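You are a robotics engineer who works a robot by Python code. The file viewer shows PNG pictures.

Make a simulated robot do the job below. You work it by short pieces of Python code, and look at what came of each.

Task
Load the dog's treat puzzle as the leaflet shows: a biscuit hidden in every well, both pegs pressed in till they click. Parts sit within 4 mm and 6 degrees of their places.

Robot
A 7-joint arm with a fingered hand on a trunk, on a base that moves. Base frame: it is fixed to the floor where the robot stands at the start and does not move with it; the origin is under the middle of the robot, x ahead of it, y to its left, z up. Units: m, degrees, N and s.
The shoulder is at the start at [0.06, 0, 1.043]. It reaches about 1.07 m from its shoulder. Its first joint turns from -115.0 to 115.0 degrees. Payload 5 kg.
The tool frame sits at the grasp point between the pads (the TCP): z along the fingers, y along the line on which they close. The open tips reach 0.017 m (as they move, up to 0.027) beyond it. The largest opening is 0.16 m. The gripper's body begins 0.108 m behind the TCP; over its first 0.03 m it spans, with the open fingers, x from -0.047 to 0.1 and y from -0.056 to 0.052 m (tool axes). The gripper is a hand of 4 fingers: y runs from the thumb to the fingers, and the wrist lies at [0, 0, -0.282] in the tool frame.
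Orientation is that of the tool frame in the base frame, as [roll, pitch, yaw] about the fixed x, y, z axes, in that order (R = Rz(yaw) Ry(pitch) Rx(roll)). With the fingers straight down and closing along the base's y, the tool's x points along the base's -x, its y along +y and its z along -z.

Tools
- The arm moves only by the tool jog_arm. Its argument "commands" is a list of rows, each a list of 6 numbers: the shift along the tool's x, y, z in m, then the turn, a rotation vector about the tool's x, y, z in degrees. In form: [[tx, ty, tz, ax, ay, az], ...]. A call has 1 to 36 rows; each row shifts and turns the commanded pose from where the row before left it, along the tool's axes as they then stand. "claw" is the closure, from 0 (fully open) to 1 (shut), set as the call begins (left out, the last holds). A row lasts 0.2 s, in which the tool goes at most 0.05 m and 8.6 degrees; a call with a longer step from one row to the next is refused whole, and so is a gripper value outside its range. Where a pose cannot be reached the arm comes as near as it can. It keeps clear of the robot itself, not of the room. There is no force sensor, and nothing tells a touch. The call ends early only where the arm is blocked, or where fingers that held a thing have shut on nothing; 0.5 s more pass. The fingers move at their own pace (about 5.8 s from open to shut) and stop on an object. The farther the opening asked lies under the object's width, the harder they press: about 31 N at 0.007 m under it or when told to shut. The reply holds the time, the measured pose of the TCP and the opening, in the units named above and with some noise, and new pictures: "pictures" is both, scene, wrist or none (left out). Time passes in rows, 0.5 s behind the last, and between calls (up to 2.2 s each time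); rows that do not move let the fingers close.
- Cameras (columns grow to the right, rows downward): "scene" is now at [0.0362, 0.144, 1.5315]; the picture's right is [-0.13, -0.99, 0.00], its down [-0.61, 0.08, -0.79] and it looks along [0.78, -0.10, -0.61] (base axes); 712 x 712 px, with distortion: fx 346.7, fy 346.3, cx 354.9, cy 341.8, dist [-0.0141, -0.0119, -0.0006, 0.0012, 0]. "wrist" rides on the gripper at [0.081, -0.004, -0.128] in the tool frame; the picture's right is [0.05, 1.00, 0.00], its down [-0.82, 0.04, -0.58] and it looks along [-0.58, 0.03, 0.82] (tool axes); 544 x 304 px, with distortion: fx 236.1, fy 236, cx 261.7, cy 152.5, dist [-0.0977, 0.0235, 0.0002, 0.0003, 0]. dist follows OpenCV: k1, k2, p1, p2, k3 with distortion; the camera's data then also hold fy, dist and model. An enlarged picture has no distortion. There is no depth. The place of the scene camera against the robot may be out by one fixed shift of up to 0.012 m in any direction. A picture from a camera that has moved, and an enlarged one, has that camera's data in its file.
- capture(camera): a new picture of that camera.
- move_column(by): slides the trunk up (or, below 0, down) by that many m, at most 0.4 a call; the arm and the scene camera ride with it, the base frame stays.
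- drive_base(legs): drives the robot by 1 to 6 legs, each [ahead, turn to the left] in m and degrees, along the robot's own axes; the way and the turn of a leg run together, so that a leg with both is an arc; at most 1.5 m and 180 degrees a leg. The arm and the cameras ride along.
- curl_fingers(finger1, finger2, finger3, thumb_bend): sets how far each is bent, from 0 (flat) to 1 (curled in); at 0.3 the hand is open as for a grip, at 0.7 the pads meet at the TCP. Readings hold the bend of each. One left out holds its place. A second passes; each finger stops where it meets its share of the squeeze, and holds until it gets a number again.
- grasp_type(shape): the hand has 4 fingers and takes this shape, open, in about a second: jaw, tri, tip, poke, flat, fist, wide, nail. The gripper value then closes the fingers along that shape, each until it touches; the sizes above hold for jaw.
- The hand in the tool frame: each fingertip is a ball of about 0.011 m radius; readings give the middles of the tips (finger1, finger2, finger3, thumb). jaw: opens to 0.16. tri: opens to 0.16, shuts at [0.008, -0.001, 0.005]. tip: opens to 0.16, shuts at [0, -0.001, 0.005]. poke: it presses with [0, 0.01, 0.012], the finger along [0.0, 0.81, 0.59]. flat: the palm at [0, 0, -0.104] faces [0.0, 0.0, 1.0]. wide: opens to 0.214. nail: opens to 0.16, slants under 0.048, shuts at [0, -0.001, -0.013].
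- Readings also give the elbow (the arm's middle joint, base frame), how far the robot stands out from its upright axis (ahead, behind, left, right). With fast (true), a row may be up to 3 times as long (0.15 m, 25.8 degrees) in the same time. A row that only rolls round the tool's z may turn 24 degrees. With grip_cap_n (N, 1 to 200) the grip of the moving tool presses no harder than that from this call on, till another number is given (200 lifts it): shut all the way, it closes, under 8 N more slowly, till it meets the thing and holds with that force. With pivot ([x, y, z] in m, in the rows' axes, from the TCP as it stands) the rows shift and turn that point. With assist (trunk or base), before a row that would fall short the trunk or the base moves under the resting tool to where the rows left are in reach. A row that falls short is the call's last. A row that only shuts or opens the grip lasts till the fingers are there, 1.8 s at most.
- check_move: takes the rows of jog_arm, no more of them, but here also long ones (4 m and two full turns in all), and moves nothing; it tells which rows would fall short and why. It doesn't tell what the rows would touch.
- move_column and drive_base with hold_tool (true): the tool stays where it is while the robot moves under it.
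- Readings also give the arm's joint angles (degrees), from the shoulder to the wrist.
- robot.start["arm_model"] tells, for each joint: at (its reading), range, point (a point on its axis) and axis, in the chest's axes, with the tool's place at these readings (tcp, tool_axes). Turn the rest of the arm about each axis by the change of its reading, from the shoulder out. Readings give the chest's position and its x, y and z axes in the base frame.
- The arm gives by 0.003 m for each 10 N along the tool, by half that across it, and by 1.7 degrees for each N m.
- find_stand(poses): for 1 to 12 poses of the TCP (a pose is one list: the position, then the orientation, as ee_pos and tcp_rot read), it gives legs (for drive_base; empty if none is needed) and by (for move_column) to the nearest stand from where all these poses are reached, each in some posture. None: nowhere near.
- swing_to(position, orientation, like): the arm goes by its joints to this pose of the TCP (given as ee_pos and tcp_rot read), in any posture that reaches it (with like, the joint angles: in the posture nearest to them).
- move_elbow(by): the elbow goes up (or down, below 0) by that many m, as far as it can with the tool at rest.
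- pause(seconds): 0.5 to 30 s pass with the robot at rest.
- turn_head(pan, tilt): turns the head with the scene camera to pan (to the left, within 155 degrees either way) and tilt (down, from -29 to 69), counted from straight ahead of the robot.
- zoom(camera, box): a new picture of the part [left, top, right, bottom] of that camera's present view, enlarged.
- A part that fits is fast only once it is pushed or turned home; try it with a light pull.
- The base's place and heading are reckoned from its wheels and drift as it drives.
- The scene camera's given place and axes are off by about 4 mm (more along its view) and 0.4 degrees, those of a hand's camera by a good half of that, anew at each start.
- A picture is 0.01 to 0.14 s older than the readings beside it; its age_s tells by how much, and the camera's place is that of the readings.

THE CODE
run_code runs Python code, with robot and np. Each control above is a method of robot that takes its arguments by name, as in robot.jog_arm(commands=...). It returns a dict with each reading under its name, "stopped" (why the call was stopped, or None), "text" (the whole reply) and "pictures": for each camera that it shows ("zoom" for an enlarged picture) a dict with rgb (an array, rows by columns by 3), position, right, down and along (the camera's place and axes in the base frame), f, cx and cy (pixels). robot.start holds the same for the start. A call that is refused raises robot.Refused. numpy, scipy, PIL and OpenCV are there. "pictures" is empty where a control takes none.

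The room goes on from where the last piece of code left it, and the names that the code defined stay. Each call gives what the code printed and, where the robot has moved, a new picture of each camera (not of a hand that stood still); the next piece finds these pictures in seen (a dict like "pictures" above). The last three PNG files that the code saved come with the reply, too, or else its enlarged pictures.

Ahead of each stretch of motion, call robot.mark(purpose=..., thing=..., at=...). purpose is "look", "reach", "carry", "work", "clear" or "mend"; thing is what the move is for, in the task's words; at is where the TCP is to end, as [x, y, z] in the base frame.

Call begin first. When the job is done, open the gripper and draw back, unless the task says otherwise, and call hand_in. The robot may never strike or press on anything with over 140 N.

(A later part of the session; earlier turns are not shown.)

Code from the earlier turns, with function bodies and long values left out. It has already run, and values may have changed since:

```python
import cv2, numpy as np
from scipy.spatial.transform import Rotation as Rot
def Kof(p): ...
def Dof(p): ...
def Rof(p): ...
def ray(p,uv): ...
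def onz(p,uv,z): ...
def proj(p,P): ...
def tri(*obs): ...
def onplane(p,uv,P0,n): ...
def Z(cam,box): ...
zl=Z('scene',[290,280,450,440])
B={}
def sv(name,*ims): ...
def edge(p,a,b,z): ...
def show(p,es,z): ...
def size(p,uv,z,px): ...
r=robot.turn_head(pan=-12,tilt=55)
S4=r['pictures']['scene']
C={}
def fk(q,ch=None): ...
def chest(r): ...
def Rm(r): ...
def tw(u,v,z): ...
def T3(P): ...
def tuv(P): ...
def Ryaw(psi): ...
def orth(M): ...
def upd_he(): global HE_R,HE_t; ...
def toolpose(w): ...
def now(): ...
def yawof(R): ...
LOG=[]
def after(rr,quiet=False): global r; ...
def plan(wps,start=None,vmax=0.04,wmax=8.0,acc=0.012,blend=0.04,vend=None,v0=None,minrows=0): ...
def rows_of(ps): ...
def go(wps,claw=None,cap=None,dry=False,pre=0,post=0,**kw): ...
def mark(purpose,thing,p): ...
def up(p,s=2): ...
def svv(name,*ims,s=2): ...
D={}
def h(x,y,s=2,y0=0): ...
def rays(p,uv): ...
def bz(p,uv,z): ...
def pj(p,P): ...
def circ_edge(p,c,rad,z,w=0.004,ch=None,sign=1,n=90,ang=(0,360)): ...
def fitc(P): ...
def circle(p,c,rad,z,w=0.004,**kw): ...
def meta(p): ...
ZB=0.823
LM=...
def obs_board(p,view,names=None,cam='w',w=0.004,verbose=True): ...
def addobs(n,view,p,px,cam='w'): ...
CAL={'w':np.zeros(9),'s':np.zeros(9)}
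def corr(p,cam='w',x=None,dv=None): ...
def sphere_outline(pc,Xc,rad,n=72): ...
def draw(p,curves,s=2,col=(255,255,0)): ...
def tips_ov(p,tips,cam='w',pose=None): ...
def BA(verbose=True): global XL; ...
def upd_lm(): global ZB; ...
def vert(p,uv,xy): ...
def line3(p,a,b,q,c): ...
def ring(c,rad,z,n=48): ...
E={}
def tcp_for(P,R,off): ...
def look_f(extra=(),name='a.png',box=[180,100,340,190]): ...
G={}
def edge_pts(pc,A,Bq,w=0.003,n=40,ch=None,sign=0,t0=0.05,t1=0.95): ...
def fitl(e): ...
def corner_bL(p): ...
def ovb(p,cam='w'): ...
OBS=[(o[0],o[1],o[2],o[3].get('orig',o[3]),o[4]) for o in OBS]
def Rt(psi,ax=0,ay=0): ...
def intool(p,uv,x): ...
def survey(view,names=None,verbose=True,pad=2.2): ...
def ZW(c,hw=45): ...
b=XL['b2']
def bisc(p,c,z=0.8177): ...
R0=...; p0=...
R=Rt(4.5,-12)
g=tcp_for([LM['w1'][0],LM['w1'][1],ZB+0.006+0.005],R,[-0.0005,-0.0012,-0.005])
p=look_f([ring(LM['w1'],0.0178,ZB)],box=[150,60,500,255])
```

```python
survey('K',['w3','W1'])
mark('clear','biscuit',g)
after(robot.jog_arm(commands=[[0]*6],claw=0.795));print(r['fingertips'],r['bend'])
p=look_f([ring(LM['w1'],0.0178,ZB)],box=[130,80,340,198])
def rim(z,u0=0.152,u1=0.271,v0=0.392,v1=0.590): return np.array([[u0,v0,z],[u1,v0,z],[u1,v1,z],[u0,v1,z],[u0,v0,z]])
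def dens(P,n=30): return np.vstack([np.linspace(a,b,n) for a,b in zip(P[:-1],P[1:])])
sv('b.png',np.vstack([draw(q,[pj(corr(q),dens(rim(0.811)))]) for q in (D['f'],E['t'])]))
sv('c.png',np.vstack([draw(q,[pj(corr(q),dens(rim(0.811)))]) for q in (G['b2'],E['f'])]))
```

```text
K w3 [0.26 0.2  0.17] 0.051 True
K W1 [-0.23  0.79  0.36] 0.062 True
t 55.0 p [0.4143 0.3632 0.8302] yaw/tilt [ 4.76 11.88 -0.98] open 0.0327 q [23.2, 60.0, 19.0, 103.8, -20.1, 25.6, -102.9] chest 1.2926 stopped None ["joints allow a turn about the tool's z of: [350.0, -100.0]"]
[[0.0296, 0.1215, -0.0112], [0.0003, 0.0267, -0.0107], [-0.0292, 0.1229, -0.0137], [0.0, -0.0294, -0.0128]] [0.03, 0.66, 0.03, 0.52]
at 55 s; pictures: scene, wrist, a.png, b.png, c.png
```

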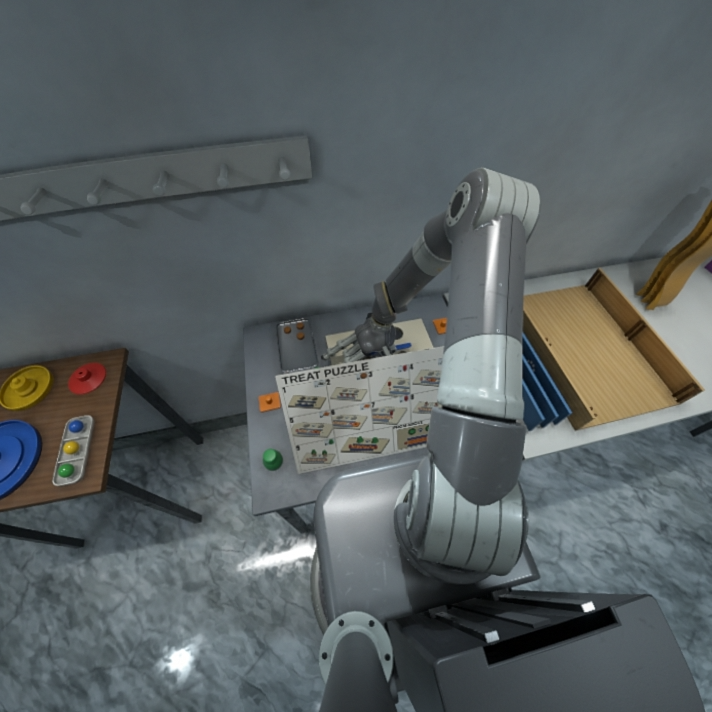

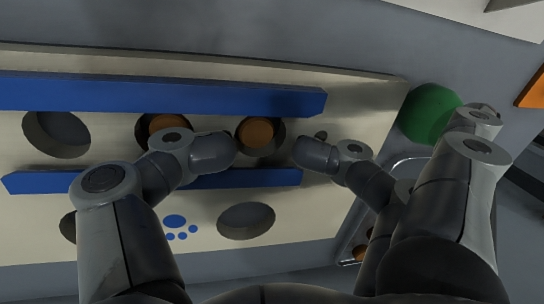

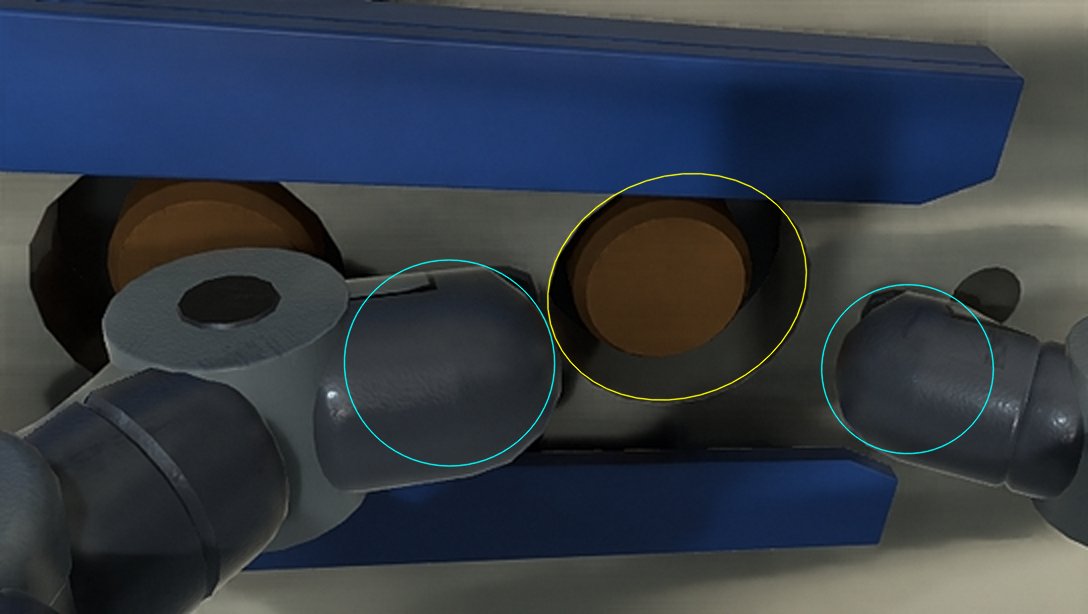

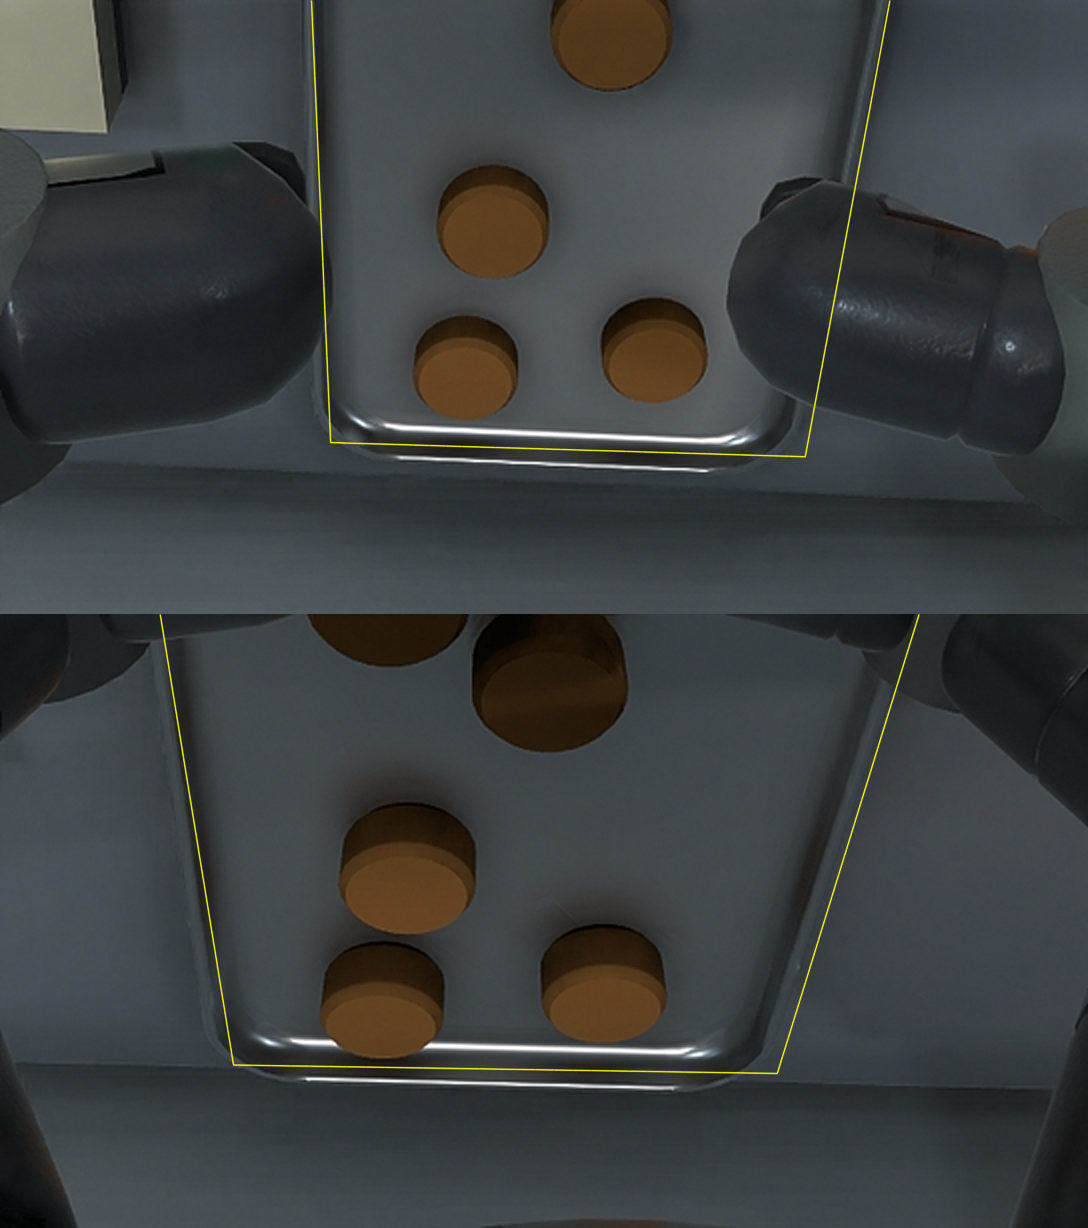

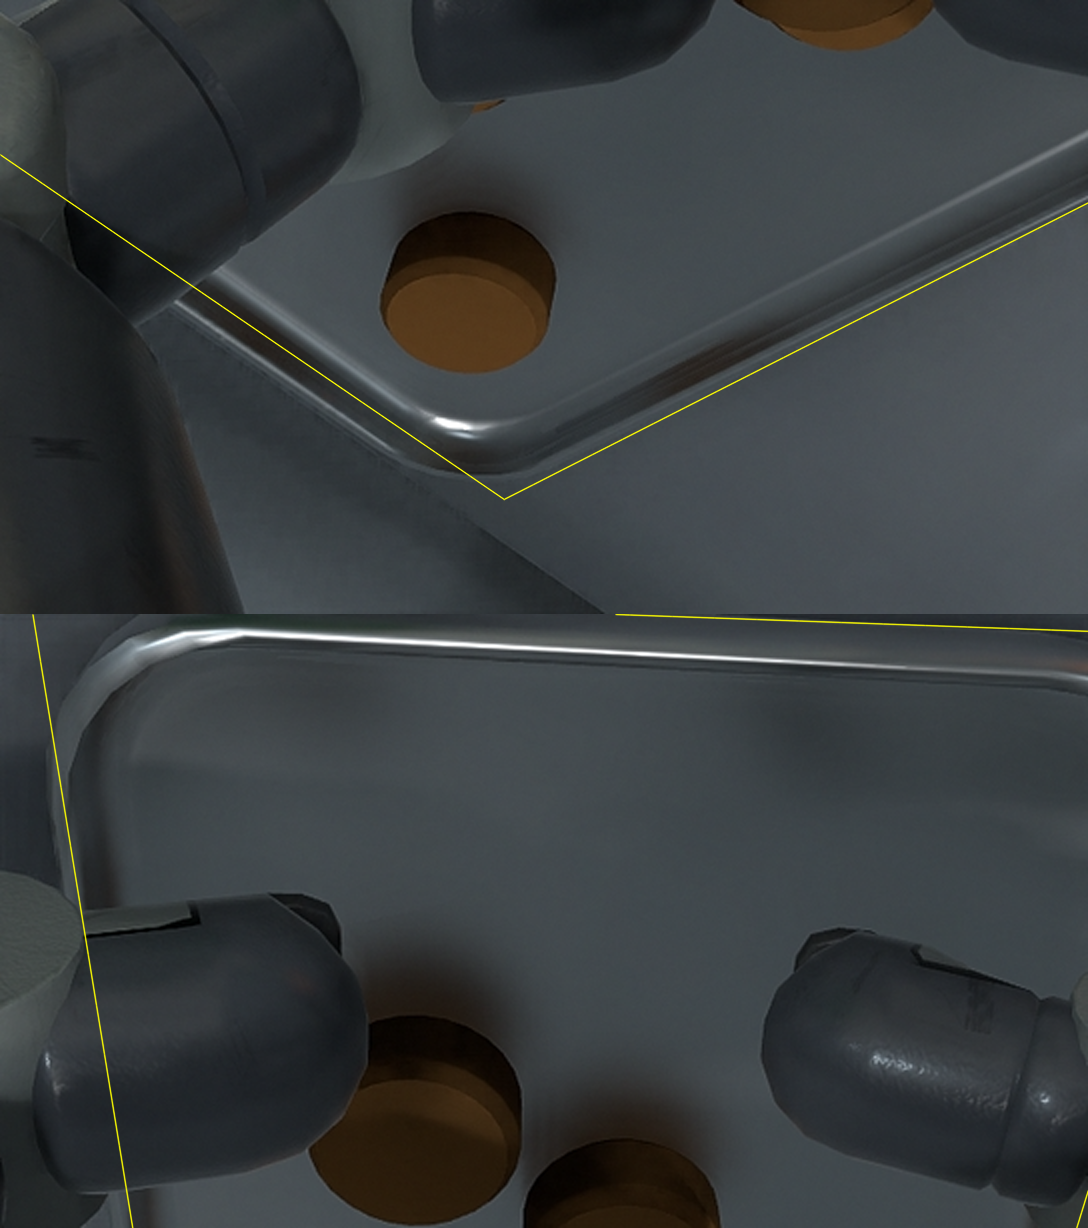

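```python
b=XL['b3'];g=tcp_for([b[0],b[1],0.8052],28,[0,-0.0003,0])
mark('reach','biscuit',g)
p0,R0=now()
go([(p0+[0,0,0.045],R0),([0.37,0.45,0.90],10),(g+[0.015,0,0.07],25),(g+[0,0,0.022],28)])
p=look_f([ring(b,0.012,z) for z in(0.807,0.816)],box=[180,85,340,175]);bb=bisc(p,b);print(bb)
if np.hypot(*(bb[0]-b)[:2])<0.002:
    go([(g,28)],vend=(0.005,0.008));print(g,r['fingertips']);p=look_f(name='b.png',box=[130,90,400,241])
```

```text
t 58.1 p [0.2324 0.5211 0.827 ] yaw/tilt [27.85  0.03  0.47] open 0.0324 q [-7.1, 73.3, 14.8, 65.4, -34.0, 50.5, -106.0] chest 1.2926 stopped None ["joints allow a turn about the tool's z of: [330.0, -70.0]"]
[array([0.2331, 0.5216, 0.8117]), array([0.2007, 0.5477, 0.8117]), array([0.2333, 0.5634, 0.8117])]
t 59.1 p [0.2299 0.5206 0.8064] yaw/tilt [27.69  0.19 -0.07] open 0.0329 q [-7.4, 76.2, 14.8, 62.7, -34.1, 50.7, -106.5] chest 1.2926 stopped None ["joints allow a turn about the tool's z of: [330.0, -70.0]"]
[0.2321 0.521  0.8052] [[0.0292, 0.124, -0.0148], [0.0003, 0.0267, -0.0107], [-0.0294, 0.1249, -0.0154], [0.0005, -0.0291, -0.0143]]
at 59 s; pictures: scene, wrist, a.png, b.png
```

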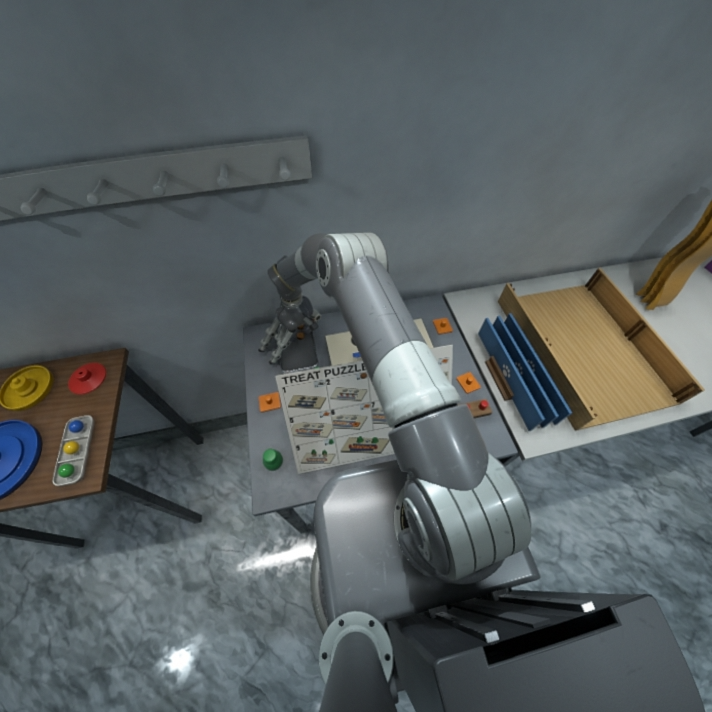

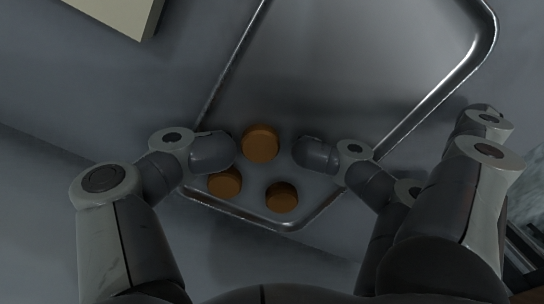

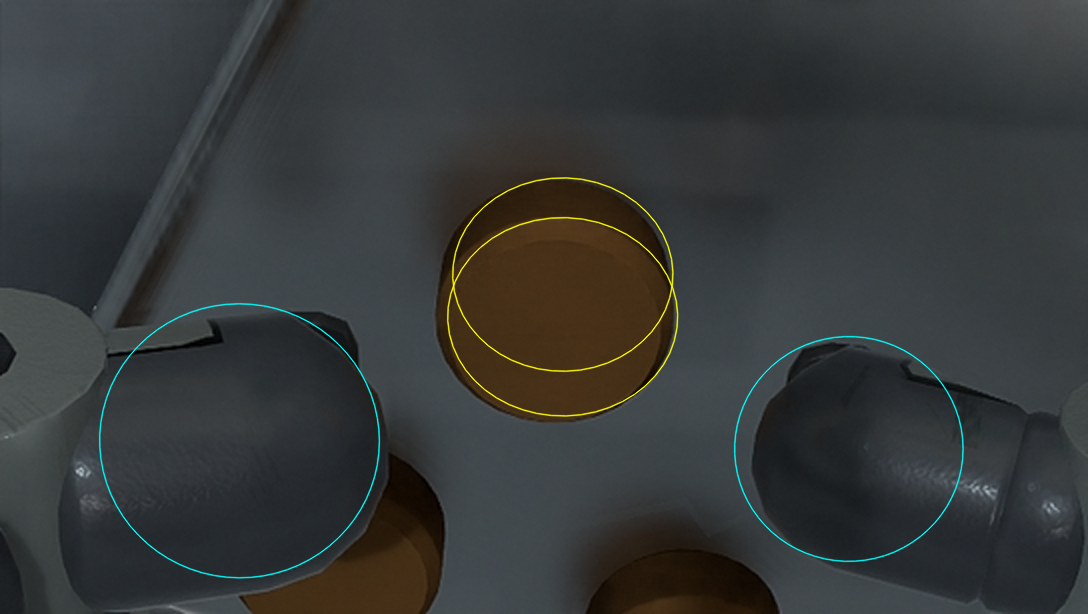

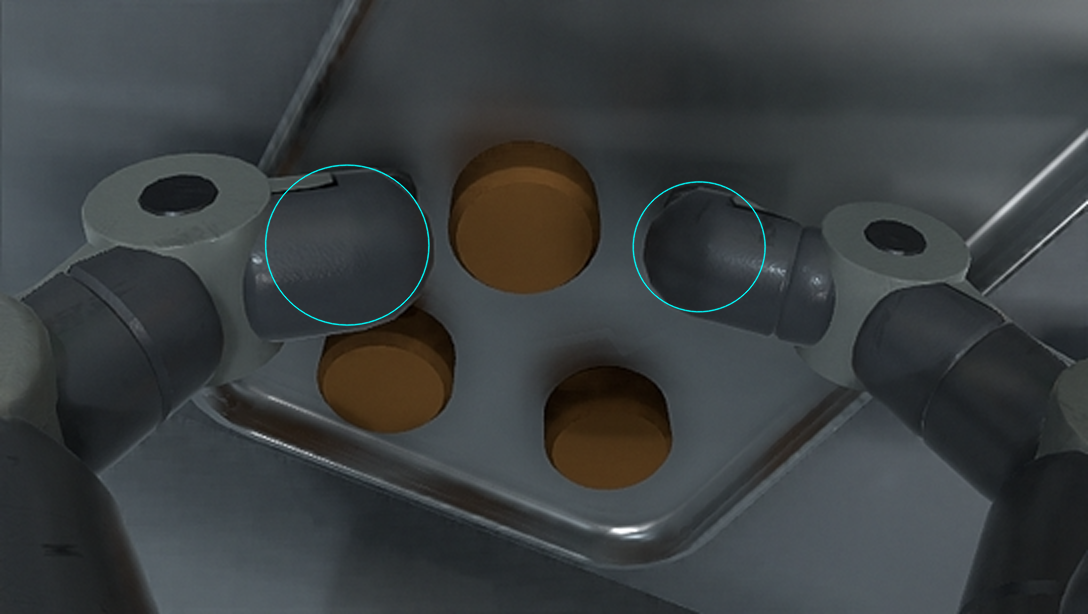

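```python
after(robot.jog_arm(commands=[[0]*6],claw=1,grip_cap_n=8));print(r['fingertips'],r['bend'])
p1=look_f()
R=Rt(-0.8,-12.5);g=tcp_for([LM['w3'][0],LM['w3'][1],ZB+0.006+0.005],R,[0,-0.0015,-0.004]);print(g)
if r['opening']>0.015:
    mark('carry','biscuit',g)
    p0,R0=now();go([(p0+[0,0,0.024],28)],vmax=0.008);print(r['fingertips'],r['bend']);p2=look_f(name='b.png')
    if r['opening']>0.015:
        go([([0.26,0.52,0.895],15),([0.47,0.44,0.89],R),(g+[0,0,0.04],R),(g,R)],vend=(0.006,0.008))
        print(r['fingertips'])
        p=look_f([ring(LM['w3'],0.0178,ZB)],box=[130,60,480,255],name='c.png')
```

```text
t 61.2 p [0.2302 0.5207 0.8076] yaw/tilt [27.7   0.98 -0.32] open 0.0158 q [-6.8, 76.3, 15.4, 62.5, -33.8, 51.0, -107.3] chest 1.2927 stopped None ["joints allow a turn about the tool's z of: [330.0, -70.0]"]
[[0.0302, 0.1046, 0.0002], [-0.0001, 0.0158, -0.0119], [-0.0297, 0.1031, 0.0015], [-0.0002, -0.0246, -0.0143]] [0.19, 0.72, 0.2, 0.55]
[0.5347 0.3616 0.8319]
t 62.6 p [0.2319 0.5219 0.8292] yaw/tilt [28.5  -1.02  0.08] open 0.0154 q [-7.9, 73.5, 14.3, 64.5, -34.7, 52.1, -106.6] chest 1.2921 stopped None ["joints allow a turn about the tool's z of: [330.0, -70.0]"]
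[[0.0298, 0.0951, 0.0044], [-0.0001, 0.0158, -0.0119], [-0.0302, 0.0949, 0.0046], [-0.0002, -0.0246, -0.0143]] [0.27, 0.72, 0.27, 0.55]
t 66.7 p [0.5341 0.3611 0.8311] yaw/tilt [-1.06 12.72  0.19] open 0.0151 q [36.0, 61.8, 19.1, 98.8, -19.9, 31.6, -113.7] chest 1.2925 stopped None ["joints allow a turn about the tool's z of: [360.0, -80.0]"]
[[0.0295, 0.0938, 0.0038], [0.0001, 0.0171, -0.011], [-0.0302, 0.0949, 0.0046], [-0.0002, -0.0246, -0.0143]]
at 67 s; pictures: scene, wrist, a.png, b.png, c.png
```

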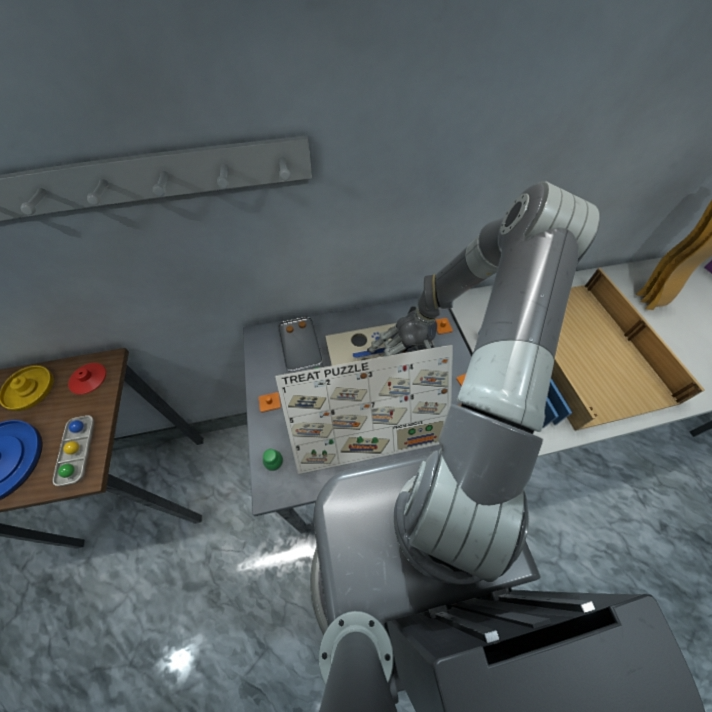

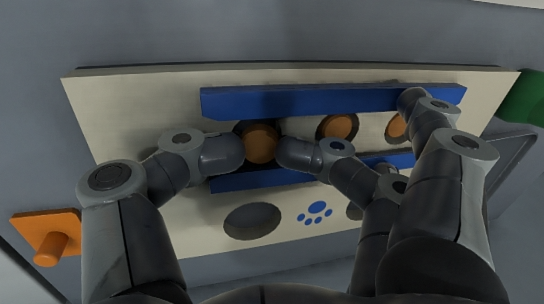

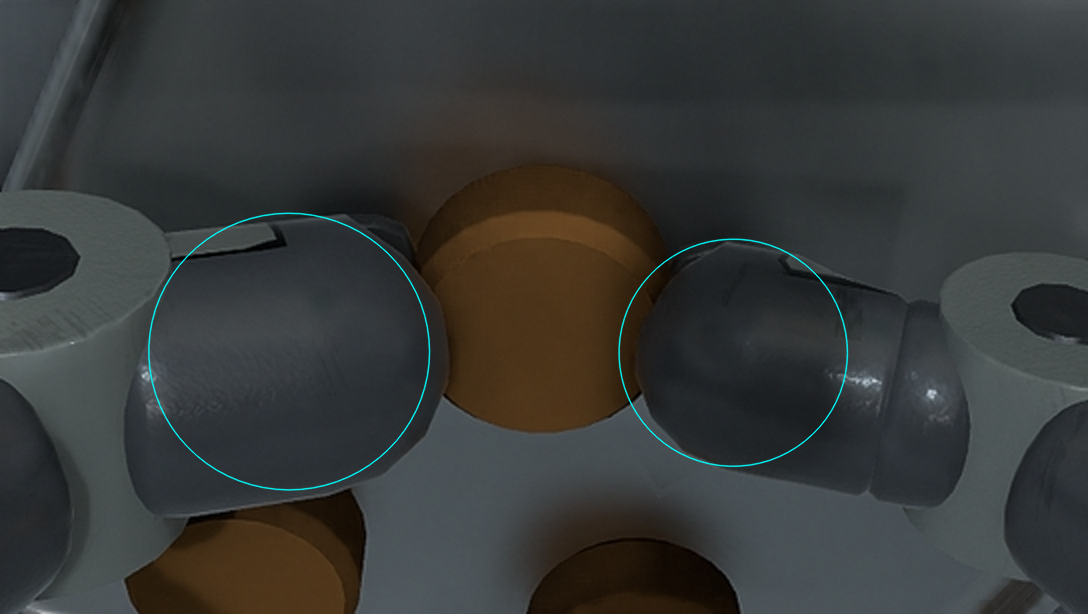

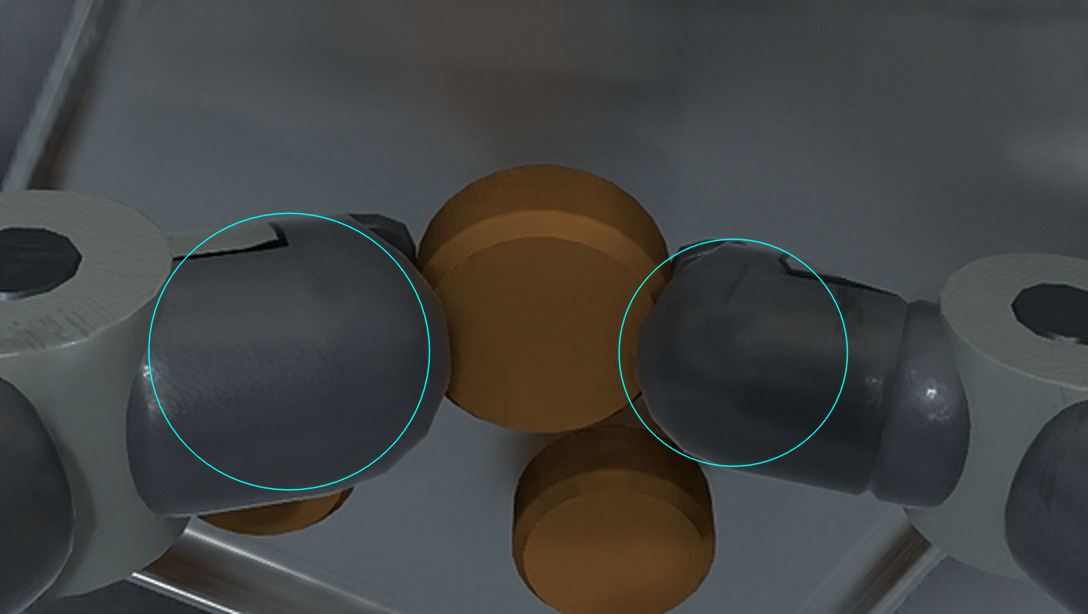

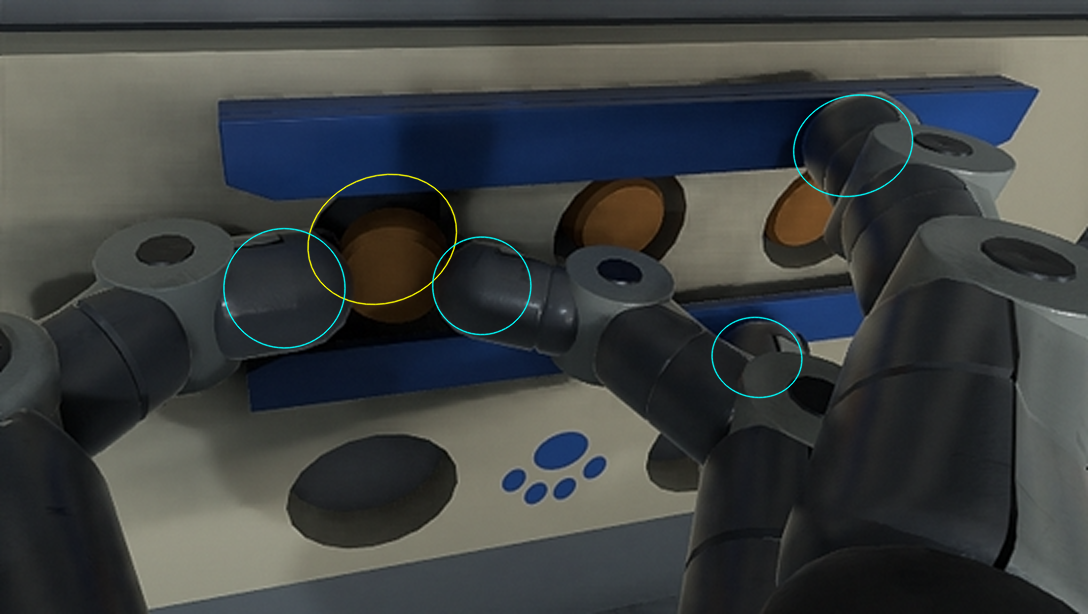

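```python
survey('L',['W2'])
L={};L['sl2']=Z('wrist',[0,195,140,274])
mark('clear','biscuit',g)
after(robot.jog_arm(commands=[[0]*6],claw=0.795,grip_cap_n=200))
p=look_f([ring(LM['w3'],0.0178,ZB)],box=[190,70,430,205])
s=BA(False);upd_lm();print(ZB,CAL['s'])
HT=ZB-0.0222
cs=lambda p:corr(p,'s')
print('leaf S3',bz(cs(zl),[(165,703),(687,436)],HT))
for z in(1.06,1.07): print(z,bz(cs(zl),[(18,292),(625,43)],z),bz(cs(C['st']),(162,561),z),bz(cs(E['sl2']),(468,582),z))
print('leaf foot',bz(cs(S4),(298,473),HT))
print('peg top',bz(cs(E['r']),(352,424),HT+0.048),'peg base',bz(cs(E['r']),(332,450),HT+0.02),'holder',bz(cs(E['r']),[(413,494),(365,387)],HT+0.02),vert(cs(E['r']),(402,512),bz(cs(E['r']),(413,494),HT+0.02)[0]))
print('B pegs',bz(cs(B['sl3']),[(389,497),(548,420)],HT+0.048),bz(cs(B['sl3']),[(371,551),(528,474)],HT+0.02))
print('sl3',bz(cs(E['r']),[(131,217),(236,173),(322,295),(213,340)],HT+0.005),bz(cs(E['r']),(240,227),HT+0.032))
print('sl2',bz(cs(E['sl2']),[(238,287),(402,260),(473,420),(303,447)],HT+0.005))
print('rack',bz(cs(E['r']),[(506,403),(353,99),(705,643)],HT))
L['tray']=Z('scene',[265,305,340,380]);sv('b.png',L['tray'])
```

```text
L W2 [0.19 2.48 0.49] 0.084 True
t 68.2 p [0.5341 0.3611 0.8311] yaw/tilt [-1.06 12.74  0.19] open 0.0328 q [36.0, 61.8, 19.2, 98.8, -19.9, 31.6, -113.8] chest 1.2925 stopped None ["joints allow a turn about the tool's z of: [360.0, -80.0]"]
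chi2 97.5070578224834 dof 101
w [-0.0005 -0.0005 -0.0046 -0.1642 -0.0358  0.1177  0.001   0.0046 -0.0033] 
sd [0.0004 0.0006 0.0009 0.0671 0.0445 0.0448 0.0012 0.001  0.0015]
0.8247139127632123 [-0.0002  0.004   0.0015 -0.1685 -0.1024 -0.2681  0.0008  0.0003 -0.0006]
leaf S3 [[0.151  0.0786 0.8025]
 [0.5711 0.0763 0.8025]]
1.06 [[0.1527 0.2342 1.06  ]
 [0.5759 0.2316 1.06  ]] [[0.1651 0.2405 1.06  ]] [[0.5899 0.2272 1.06  ]]
1.07 [[0.1509 0.2265 1.07  ]
 [0.5681 0.224  1.07  ]] [[0.1664 0.2345 1.07  ]] [[0.585  0.2214 1.07  ]]
leaf foot [[0.1601 0.0884 0.8025]]
peg top [[0.7032 0.1405 0.8505]] peg base [[0.7055 0.1425 0.8225]] holder [[0.7267 0.1197 0.8225]
 [0.7285 0.163  0.8225]] [0.7272 0.1189 0.8076]
B pegs [[0.6348 0.1465 0.8505]
 [0.6881 0.1464 0.8505]] [[0.6378 0.1483 0.8225]
 [0.6915 0.1483 0.8225]]
sl3 [[0.6789 0.2574 0.8075]
 [0.7275 0.2663 0.8075]
 [0.7373 0.2082 0.8075]
 [0.6883 0.2001 0.8075]] [[0.7054 0.2313 0.8345]]
sl2 [[0.6888 0.4878 0.8075]
 [0.7393 0.4862 0.8075]
 [0.7369 0.4267 0.8075]
 [0.6861 0.4289 0.8075]]
rack [[0.788  0.1518 0.8025]
 [0.7909 0.2898 0.8025]
 [0.8134 0.0491 0.8025]]
at 68 s; pictures: scene, wrist, a.png, b.png
```

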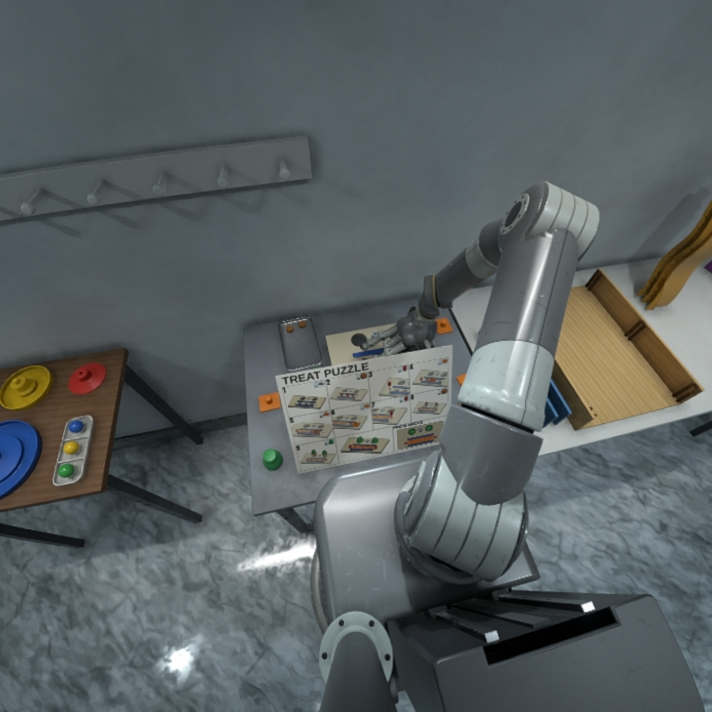

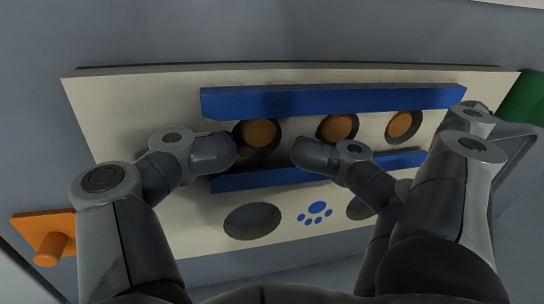

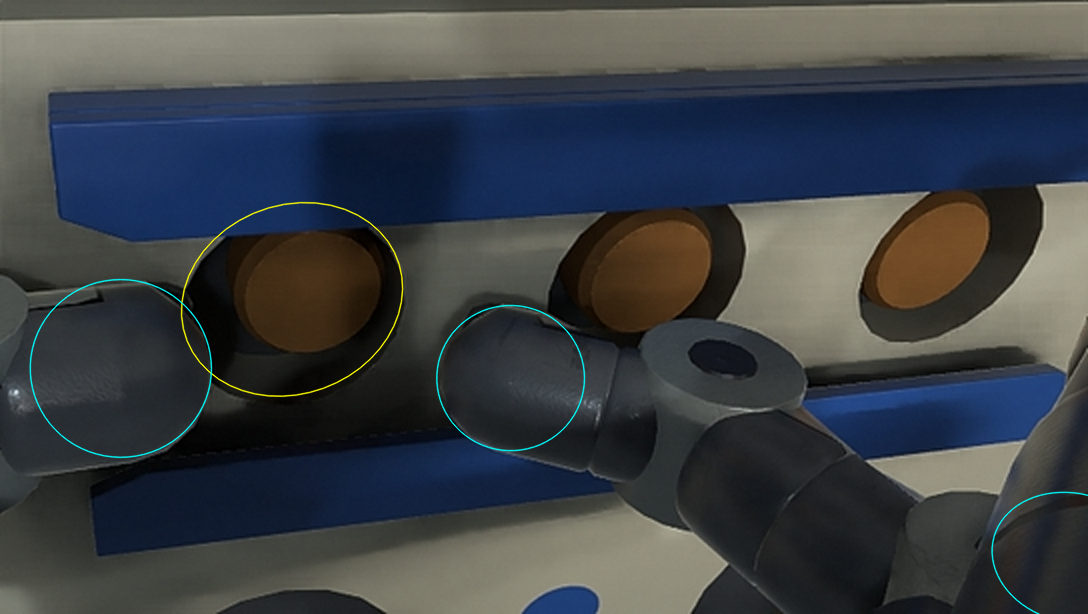

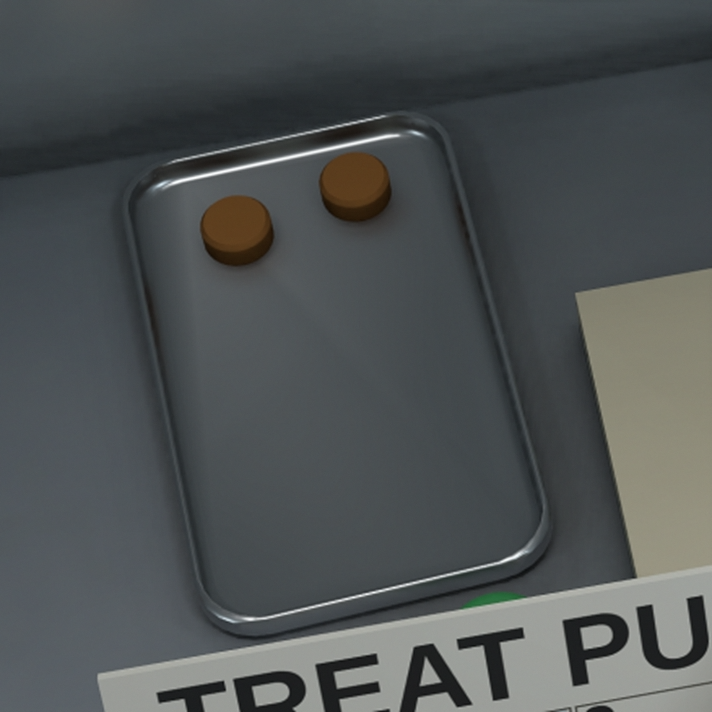

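```python
print(bz(cs(L['tray']),(576,293),ZB),bz(cs(C['st']),(560,243.5),ZB),bz(cs(E['s']),(599,204),ZB),XL['bL'])
print(bz(cs(L['tray']),(98,674),1.065),bz(cs(C['st']),(162,561),1.065))
for p in (C['st'],E['s'],L['tray']): print(p['position'],p['along'],p['right'])
for rr,p,R in LOG: print(rr['t'],rr['robot x, y, heading'],rr['chest position'],rr['chest axes'][2],rr['trunk travel left (down, up)'])
l2=Z('scene',[235,380,335,480])
g1=cv2.cvtColor(E['l']['rgb'],cv2.COLOR_RGB2GRAY).astype(np.float32);g2=cv2.cvtColor(l2['rgb'],cv2.COLOR_RGB2GRAY).astype(np.float32)
sh=cv2.phaseCorrelate(g1[:,:350],g2[:,:350]);print(sh,bz(cs(E['l']),(240,160),HT),bz(cs(l2),np.array((240,160))+sh[0],HT))
survey('L',['w1','w2','W2'])
```

```text
[[0.313  0.4953 0.8247]] [[0.3133 0.4954 0.8247]] [[0.3133 0.4956 0.8247]] [0.3128 0.4945 0.8247]
[[0.1656 0.2376 1.065 ]] [[0.1657 0.2375 1.065 ]]
[ 0.7462 -0.395   1.7549] [ 0.3932  0.4176 -0.8192] [ 0.7281 -0.6855  0.    ]
[ 0.7462 -0.395   1.7549] [ 0.3933  0.4175 -0.8192] [ 0.728  -0.6856  0.0001]
[ 0.7463 -0.395   1.7548] [ 0.3932  0.4176 -0.8192] [ 0.728  -0.6856  0.    ]
28.0 [0.852, -0.4834, 58.8] [0.8567, -0.4834, 1.2932] [0.0, 0.0001, 1.0] [-0.902, 0.088]
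30.2 [0.852, -0.4834, 58.8] [0.8568, -0.4834, 1.2932] [0.0, 0.0001, 1.0] [-0.902, 0.088]
33.3 [0.852, -0.4834, 58.8] [0.8567, -0.4833, 1.293] [0.0, 0.0001, 1.0] [-0.902, 0.088]
35.2 [0.852, -0.4834, 58.8] [0.8566, -0.4835, 1.2931] [-0.0001, 0.0, 1.0] [-0.902, 0.088]
36.7 [0.852, -0.4834, 58.8] [0.8567, -0.4833, 1.293] [-0.0001, 0.0001, 1.0] [-0.902, 0.088]
39.7 [0.852, -0.4834, 58.8] [0.8568, -0.4833, 1.293] [0.0, 0.0001, 1.0] [-0.902, 0.088]
41.2 [0.852, -0.4834, 58.8] [0.8571, -0.4836, 1.2931] [0.0003, -0.0001, 1.0] [-0.902, 0.088]
42.9 [0.852, -0.4834, 58.8] [0.8569, -0.4834, 1.293] [0.0001, 0.0001, 1.0] [-0.902, 0.088]
46.3 [0.852, -0.4834, 58.8] [0.8567, -0.4834, 1.2931] [0.0, 0.0001, 1.0] [-0.902, 0.088]
47.5 [0.852, -0.4834, 58.8] [0.8563, -0.4818, 1.2931] [0.0001, 0.0002, 1.0] [-0.902, 0.088]
49.0 [0.852, -0.4834, 58.8] [0.8561, -0.4819, 1.2931] [-0.0001, 0.0002, 1.0] [-0.902, 0.088]
50.3 [0.852, -0.4834, 58.8] [0.8563, -0.4819, 1.2931] [0.0001, 0.0002, 1.0] [-0.902, 0.088]
53.5 [0.852, -0.4834, 58.8] [0.8564, -0.482, 1.2926] [0.0002, 0.0001, 1.0] [-0.902, 0.088]
55.0 [0.852, -0.4834, 58.8] [0.8562, -0.482, 1.2926] [0.0, 0.0001, 1.0] [-0.902, 0.088]
58.1 [0.852, -0.4834, 58.8] [0.856, -0.4819, 1.2926] [-0.0001, 0.0002, 1.0] [-0.902, 0.088]
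59.1 [0.852, -0.4834, 58.8] [0.8561, -0.4821, 1.2926] [0.0, 0.0, 1.0] [-0.902, 0.088]
61.2 [0.852, -0.4834, 58.9] [0.856, -0.4823, 1.2927] [-0.0002, -0.0002, 1.0] [-0.902, 0.088]
62.6 [0.852, -0.4834, 58.8] [0.8569, -0.4833, 1.2921] [-0.0001, 0.0004, 1.0] [-0.902, 0.088]
66.7 [0.852, -0.4834, 58.8] [0.8559, -0.4834, 1.2925] [0.0, 0.0001, 1.0] [-0.902, 0.088]
68.2 [0.852, -0.4834, 58.8] [0.856, -0.4834, 1.2925] [0.0001, 0.0, 1.0] [-0.902, 0.088]
((-0.29791023387826954, -0.05371168982577501), 0.947201203711239) [[0.1033 0.3101 0.8025]] [[0.1031 0.3101 0.8025]]
L w1 [-0.97  1.33  0.24] 0.056 True
L w2 [-0.6   1.12  0.21] 0.319 False
L W2 [0.06 1.58 0.42] 0.075 True
at 68 s; pictures: 188_zoom.png, 189_zoom.png, 190_zoom.png
```

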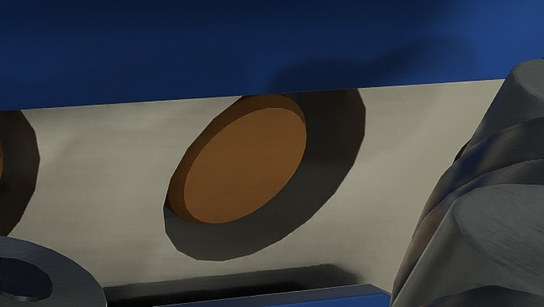

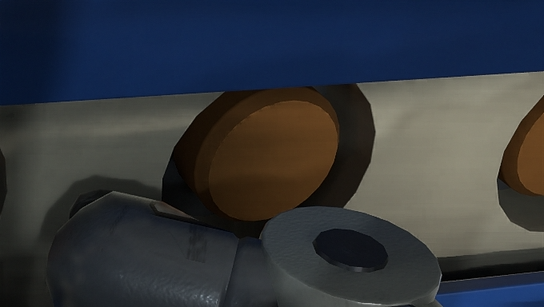

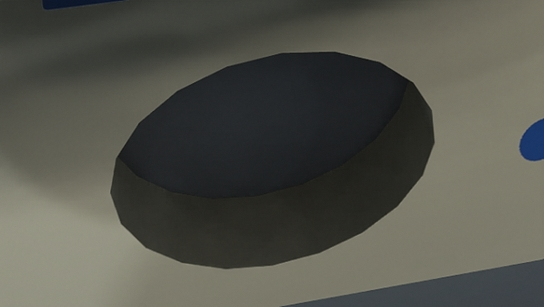

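```python
OBS=[o for o in OBS if o[1] not in('L',)]
s=BA(False);upd_lm();HT=ZB-0.022
CMD=list(now());HIST=[]
def go(wps,claw=None,cap=None,dry=False,pre=0,post=0,gain=0.3,**kw):
    ps=plan(wps,start=tuple(CMD),**kw);rows=[[0.]*6]*pre+rows_of(ps)+[[0.]*6]*post
    assert len(rows)<=36,len(rows)
    if dry: print(len(rows),robot.check_move(commands=rows)['text'].split('fingertips')[0]);return ps
    a={}
    if claw is not None: a['claw']=float(claw)
    if cap is not None: a['grip_cap_n']=cap
    p,R=after(robot.jog_arm(commands=rows,**a));pe,Re=ps[-1];e=p-pe;w=Rot.from_matrix(R@Re.T).as_rotvec()
    print('   err mm',(e*1e3).round(1),'deg',np.degrees(w).round(2));HIST.append((e,w,ps[-1][0]-ps[-2][0],gain))
    if r['stopped']: gain=1
    CMD[0]=pe+gain*e;CMD[1]=Rot.from_rotvec(gain*w).as_matrix()@Re
    return p,R
def seg(a,b,rad,n=4): return [np.r_[np.array(a)*(1-t)+np.array(b)*t,rad] for t in np.linspace(0,1,n)]
def handpts(op):
    y=op/2+0.012
    S=[np.r_[0.088,-0.004,-0.136,0.018],np.r_[0.06,-0.004,-0.135,0.01],np.r_[0,0.01,-0.135,0.052],np.r_[0,-0.02,-0.135,0.045],np.r_[0,-0.05,-0.17,0.022]]+seg([0,0,-0.19],[0,0,-0.30],0.045)
    for x in(0.03,-0.03): S+=seg([x,0.045,-0.105],[x,0.124,-0.014],0.013,7)+seg([x,0.08,-0.05],[x,0.094,0.005],0.012)
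    S+=seg([0,0.035+y*0.55,-0.05],[0,y,0.006],0.012)+seg([0,-0.05-y*0.45,-0.05],[0,-y,0.004],0.015)+seg([0,-0.04,-0.11],[0,-0.05-y*0.45,-0.05],0.015)
    return np.array(S)
def box_d(P,c,Rb,hs): q=abs((P-c)@Rb)-hs;return np.linalg.norm(np.maximum(q,0),axis=1)+np.minimum(q.max(1),0)
_a=np.array([0.1601,0.0884,0.8025]);_b=np.array([0.1657,0.2375,1.065]);_c=np.array([0.5875,0.2243,1.065]);_x=(_c-_b)/np.linalg.norm(_c-_b);_y=(_b-_a)/np.linalg.norm(_b-_a)
OBST={'leaflet':((_a+_c)/2,orth(np.array([_x,_y,np.cross(_x,_y)]).T),np.array([0.211,0.151,0.002])),
 'blue':(np.array([0.86,0.225,0.86]),np.eye(3),np.array([0.047,0.18,0.06])),'wall':(np.array([0.4,0.72,1]),np.eye(3),np.array([1,0.1,1])),
 'rack':(np.array([0,0.58,1.33]),np.eye(3),np.array([0.34,0.05,0.05])),'cone2':(np.array([0.262,0.348,0.835]),np.eye(3),np.array([0.022,0.022,0.033]))}
def clear(ps,op=0.04):
    S=handpts(op);out={}
    for n,(c,Rb,hs) in OBST.items():
        d=[(box_d(p+S[:,:3]@R.T,c,Rb,hs)-S[:,3]).min() for p,R in ps];out[n]=(round(float(min(d)),3),int(np.argmin(d)))
    return out
pg=np.array([0.7068,0.143,0.835])
mid=[0.56,0.375,0.885]
wp=[([0.70,0.36,0.92],-80),([0.7068,0.143,0.895],-90)]
print(clear(plan(wp,start=(np.array(mid),Ryaw(-10))),0.16))
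mark('clear','biscuit',mid)
go([(CMD[0]+[0,0,0.03],CMD[1]),(mid,-10)])
mark('reach','peg',pg)
after(robot.grasp_type(shape='tip'),True)
ps=go(wp,dry=True,minrows=19)
if min(v[0] for v in clear(ps,0.16).values())>0.012:
    go(wp,claw=0.79,minrows=19);print(r['fingertips'])
```

```text
chi2 70.17414379380592 dof 99
w [-0.0001 -0.0003 -0.0046 -0.219  -0.0528  0.1931  0.0005  0.0051 -0.0015] 
sd [0.0004 0.0006 0.0009 0.0681 0.0448 0.0471 0.0013 0.001  0.0016]
{'leaflet': (0.013, 14), 'blue': (0.063, 18), 'wall': (0.118, 9), 'rack': (0.24, 0), 'cone2': (0.139, 0)}
t 69.9 p [0.5597 0.372  0.886 ] yaw/tilt [-9.87 -0.11 -0.04] open 0.0328 q [22.3, 51.8, 7.4, 102.4, -20.8, 30.8, -95.8] chest 1.2925 stopped None ["joints allow a turn about the tool's z of: [350.0, -100.0]"]
   err mm [-0.3 -3.   1. ] deg [-0.04 -0.11  0.13]
19 every row is in reach
at 71 s; pictures: scene, wrist
```

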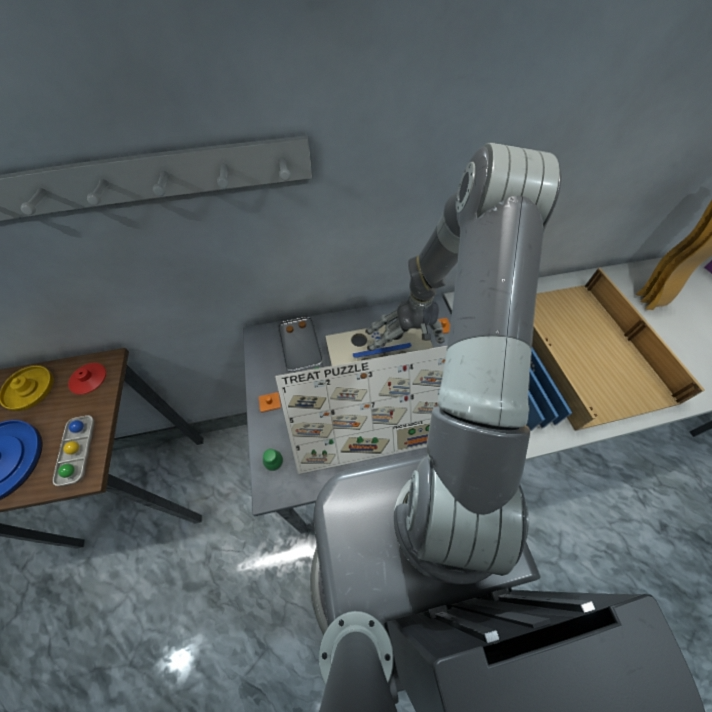

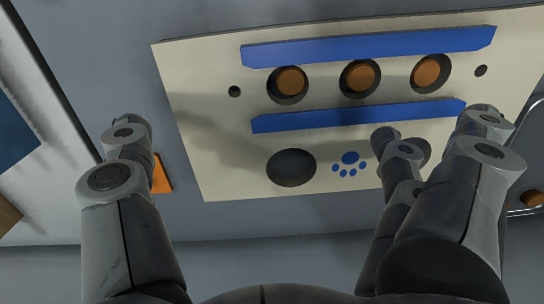

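```python
survey('M',['hL','hR','W2'])
M={'r1':ZW((255,55),40),'r2':ZW((265,122),40),'l1':ZW((485,38),40),'l2':ZW((452,108),40),'fR':ZW((152,45),40),'bR':ZW((205,200),40)}
wp=[([0.725,0.36,0.92],-80),([0.722,0.17,0.905],-88),([0.7068,0.143,0.89],-90)]
ps=go(wp,dry=True,minrows=19);print(clear(ps,0.16))
if min(v[0] for v in clear(ps,0.16).values())>0.015:
    go(wp,claw=0.79,minrows=19);print(r['fingertips'])
    N={'a':Z('wrist',[190,20,350,130]),'f':Z('wrist',[150,90,400,230]),'s':Z('wrist',[320,40,480,130])}
    svv('a.png',N['a'],N['f'])
```

```text
M hL [-0.04 -1.64  0.1 ] 0.002 True
M hR [ 0.34 -1.8   0.1 ] 0.006 True
M W2 [ 0.29 -1.7   0.25] 0.075 True
19 every row is in reach

{'leaflet': (0.031, 15), 'blue': (0.053, 16), 'wall': (0.118, 10), 'rack': (0.241, 0), 'cone2': (0.139, 0)}
t 75.1 p [0.7065 0.1411 0.889 ] yaw/tilt [-89.84  -0.29   0.1 ] open 0.0337 q [43.4, 43.5, -3.6, 124.2, 8.1, 14.1, -62.9] chest 1.2922 stopped None ["joints allow a turn about the tool's z of: [300.0, -170.0]"]
   err mm [-0.3 -1.9 -1. ] deg [ 0.1  -0.29  0.16]
[[0.0297, 0.1255, -0.0148], [0.0002, 0.0272, 0.0058], [-0.0301, 0.1193, -0.0097], [0.0, -0.0294, 0.0046]]
at 75 s; pictures: scene, wrist, a.png
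```

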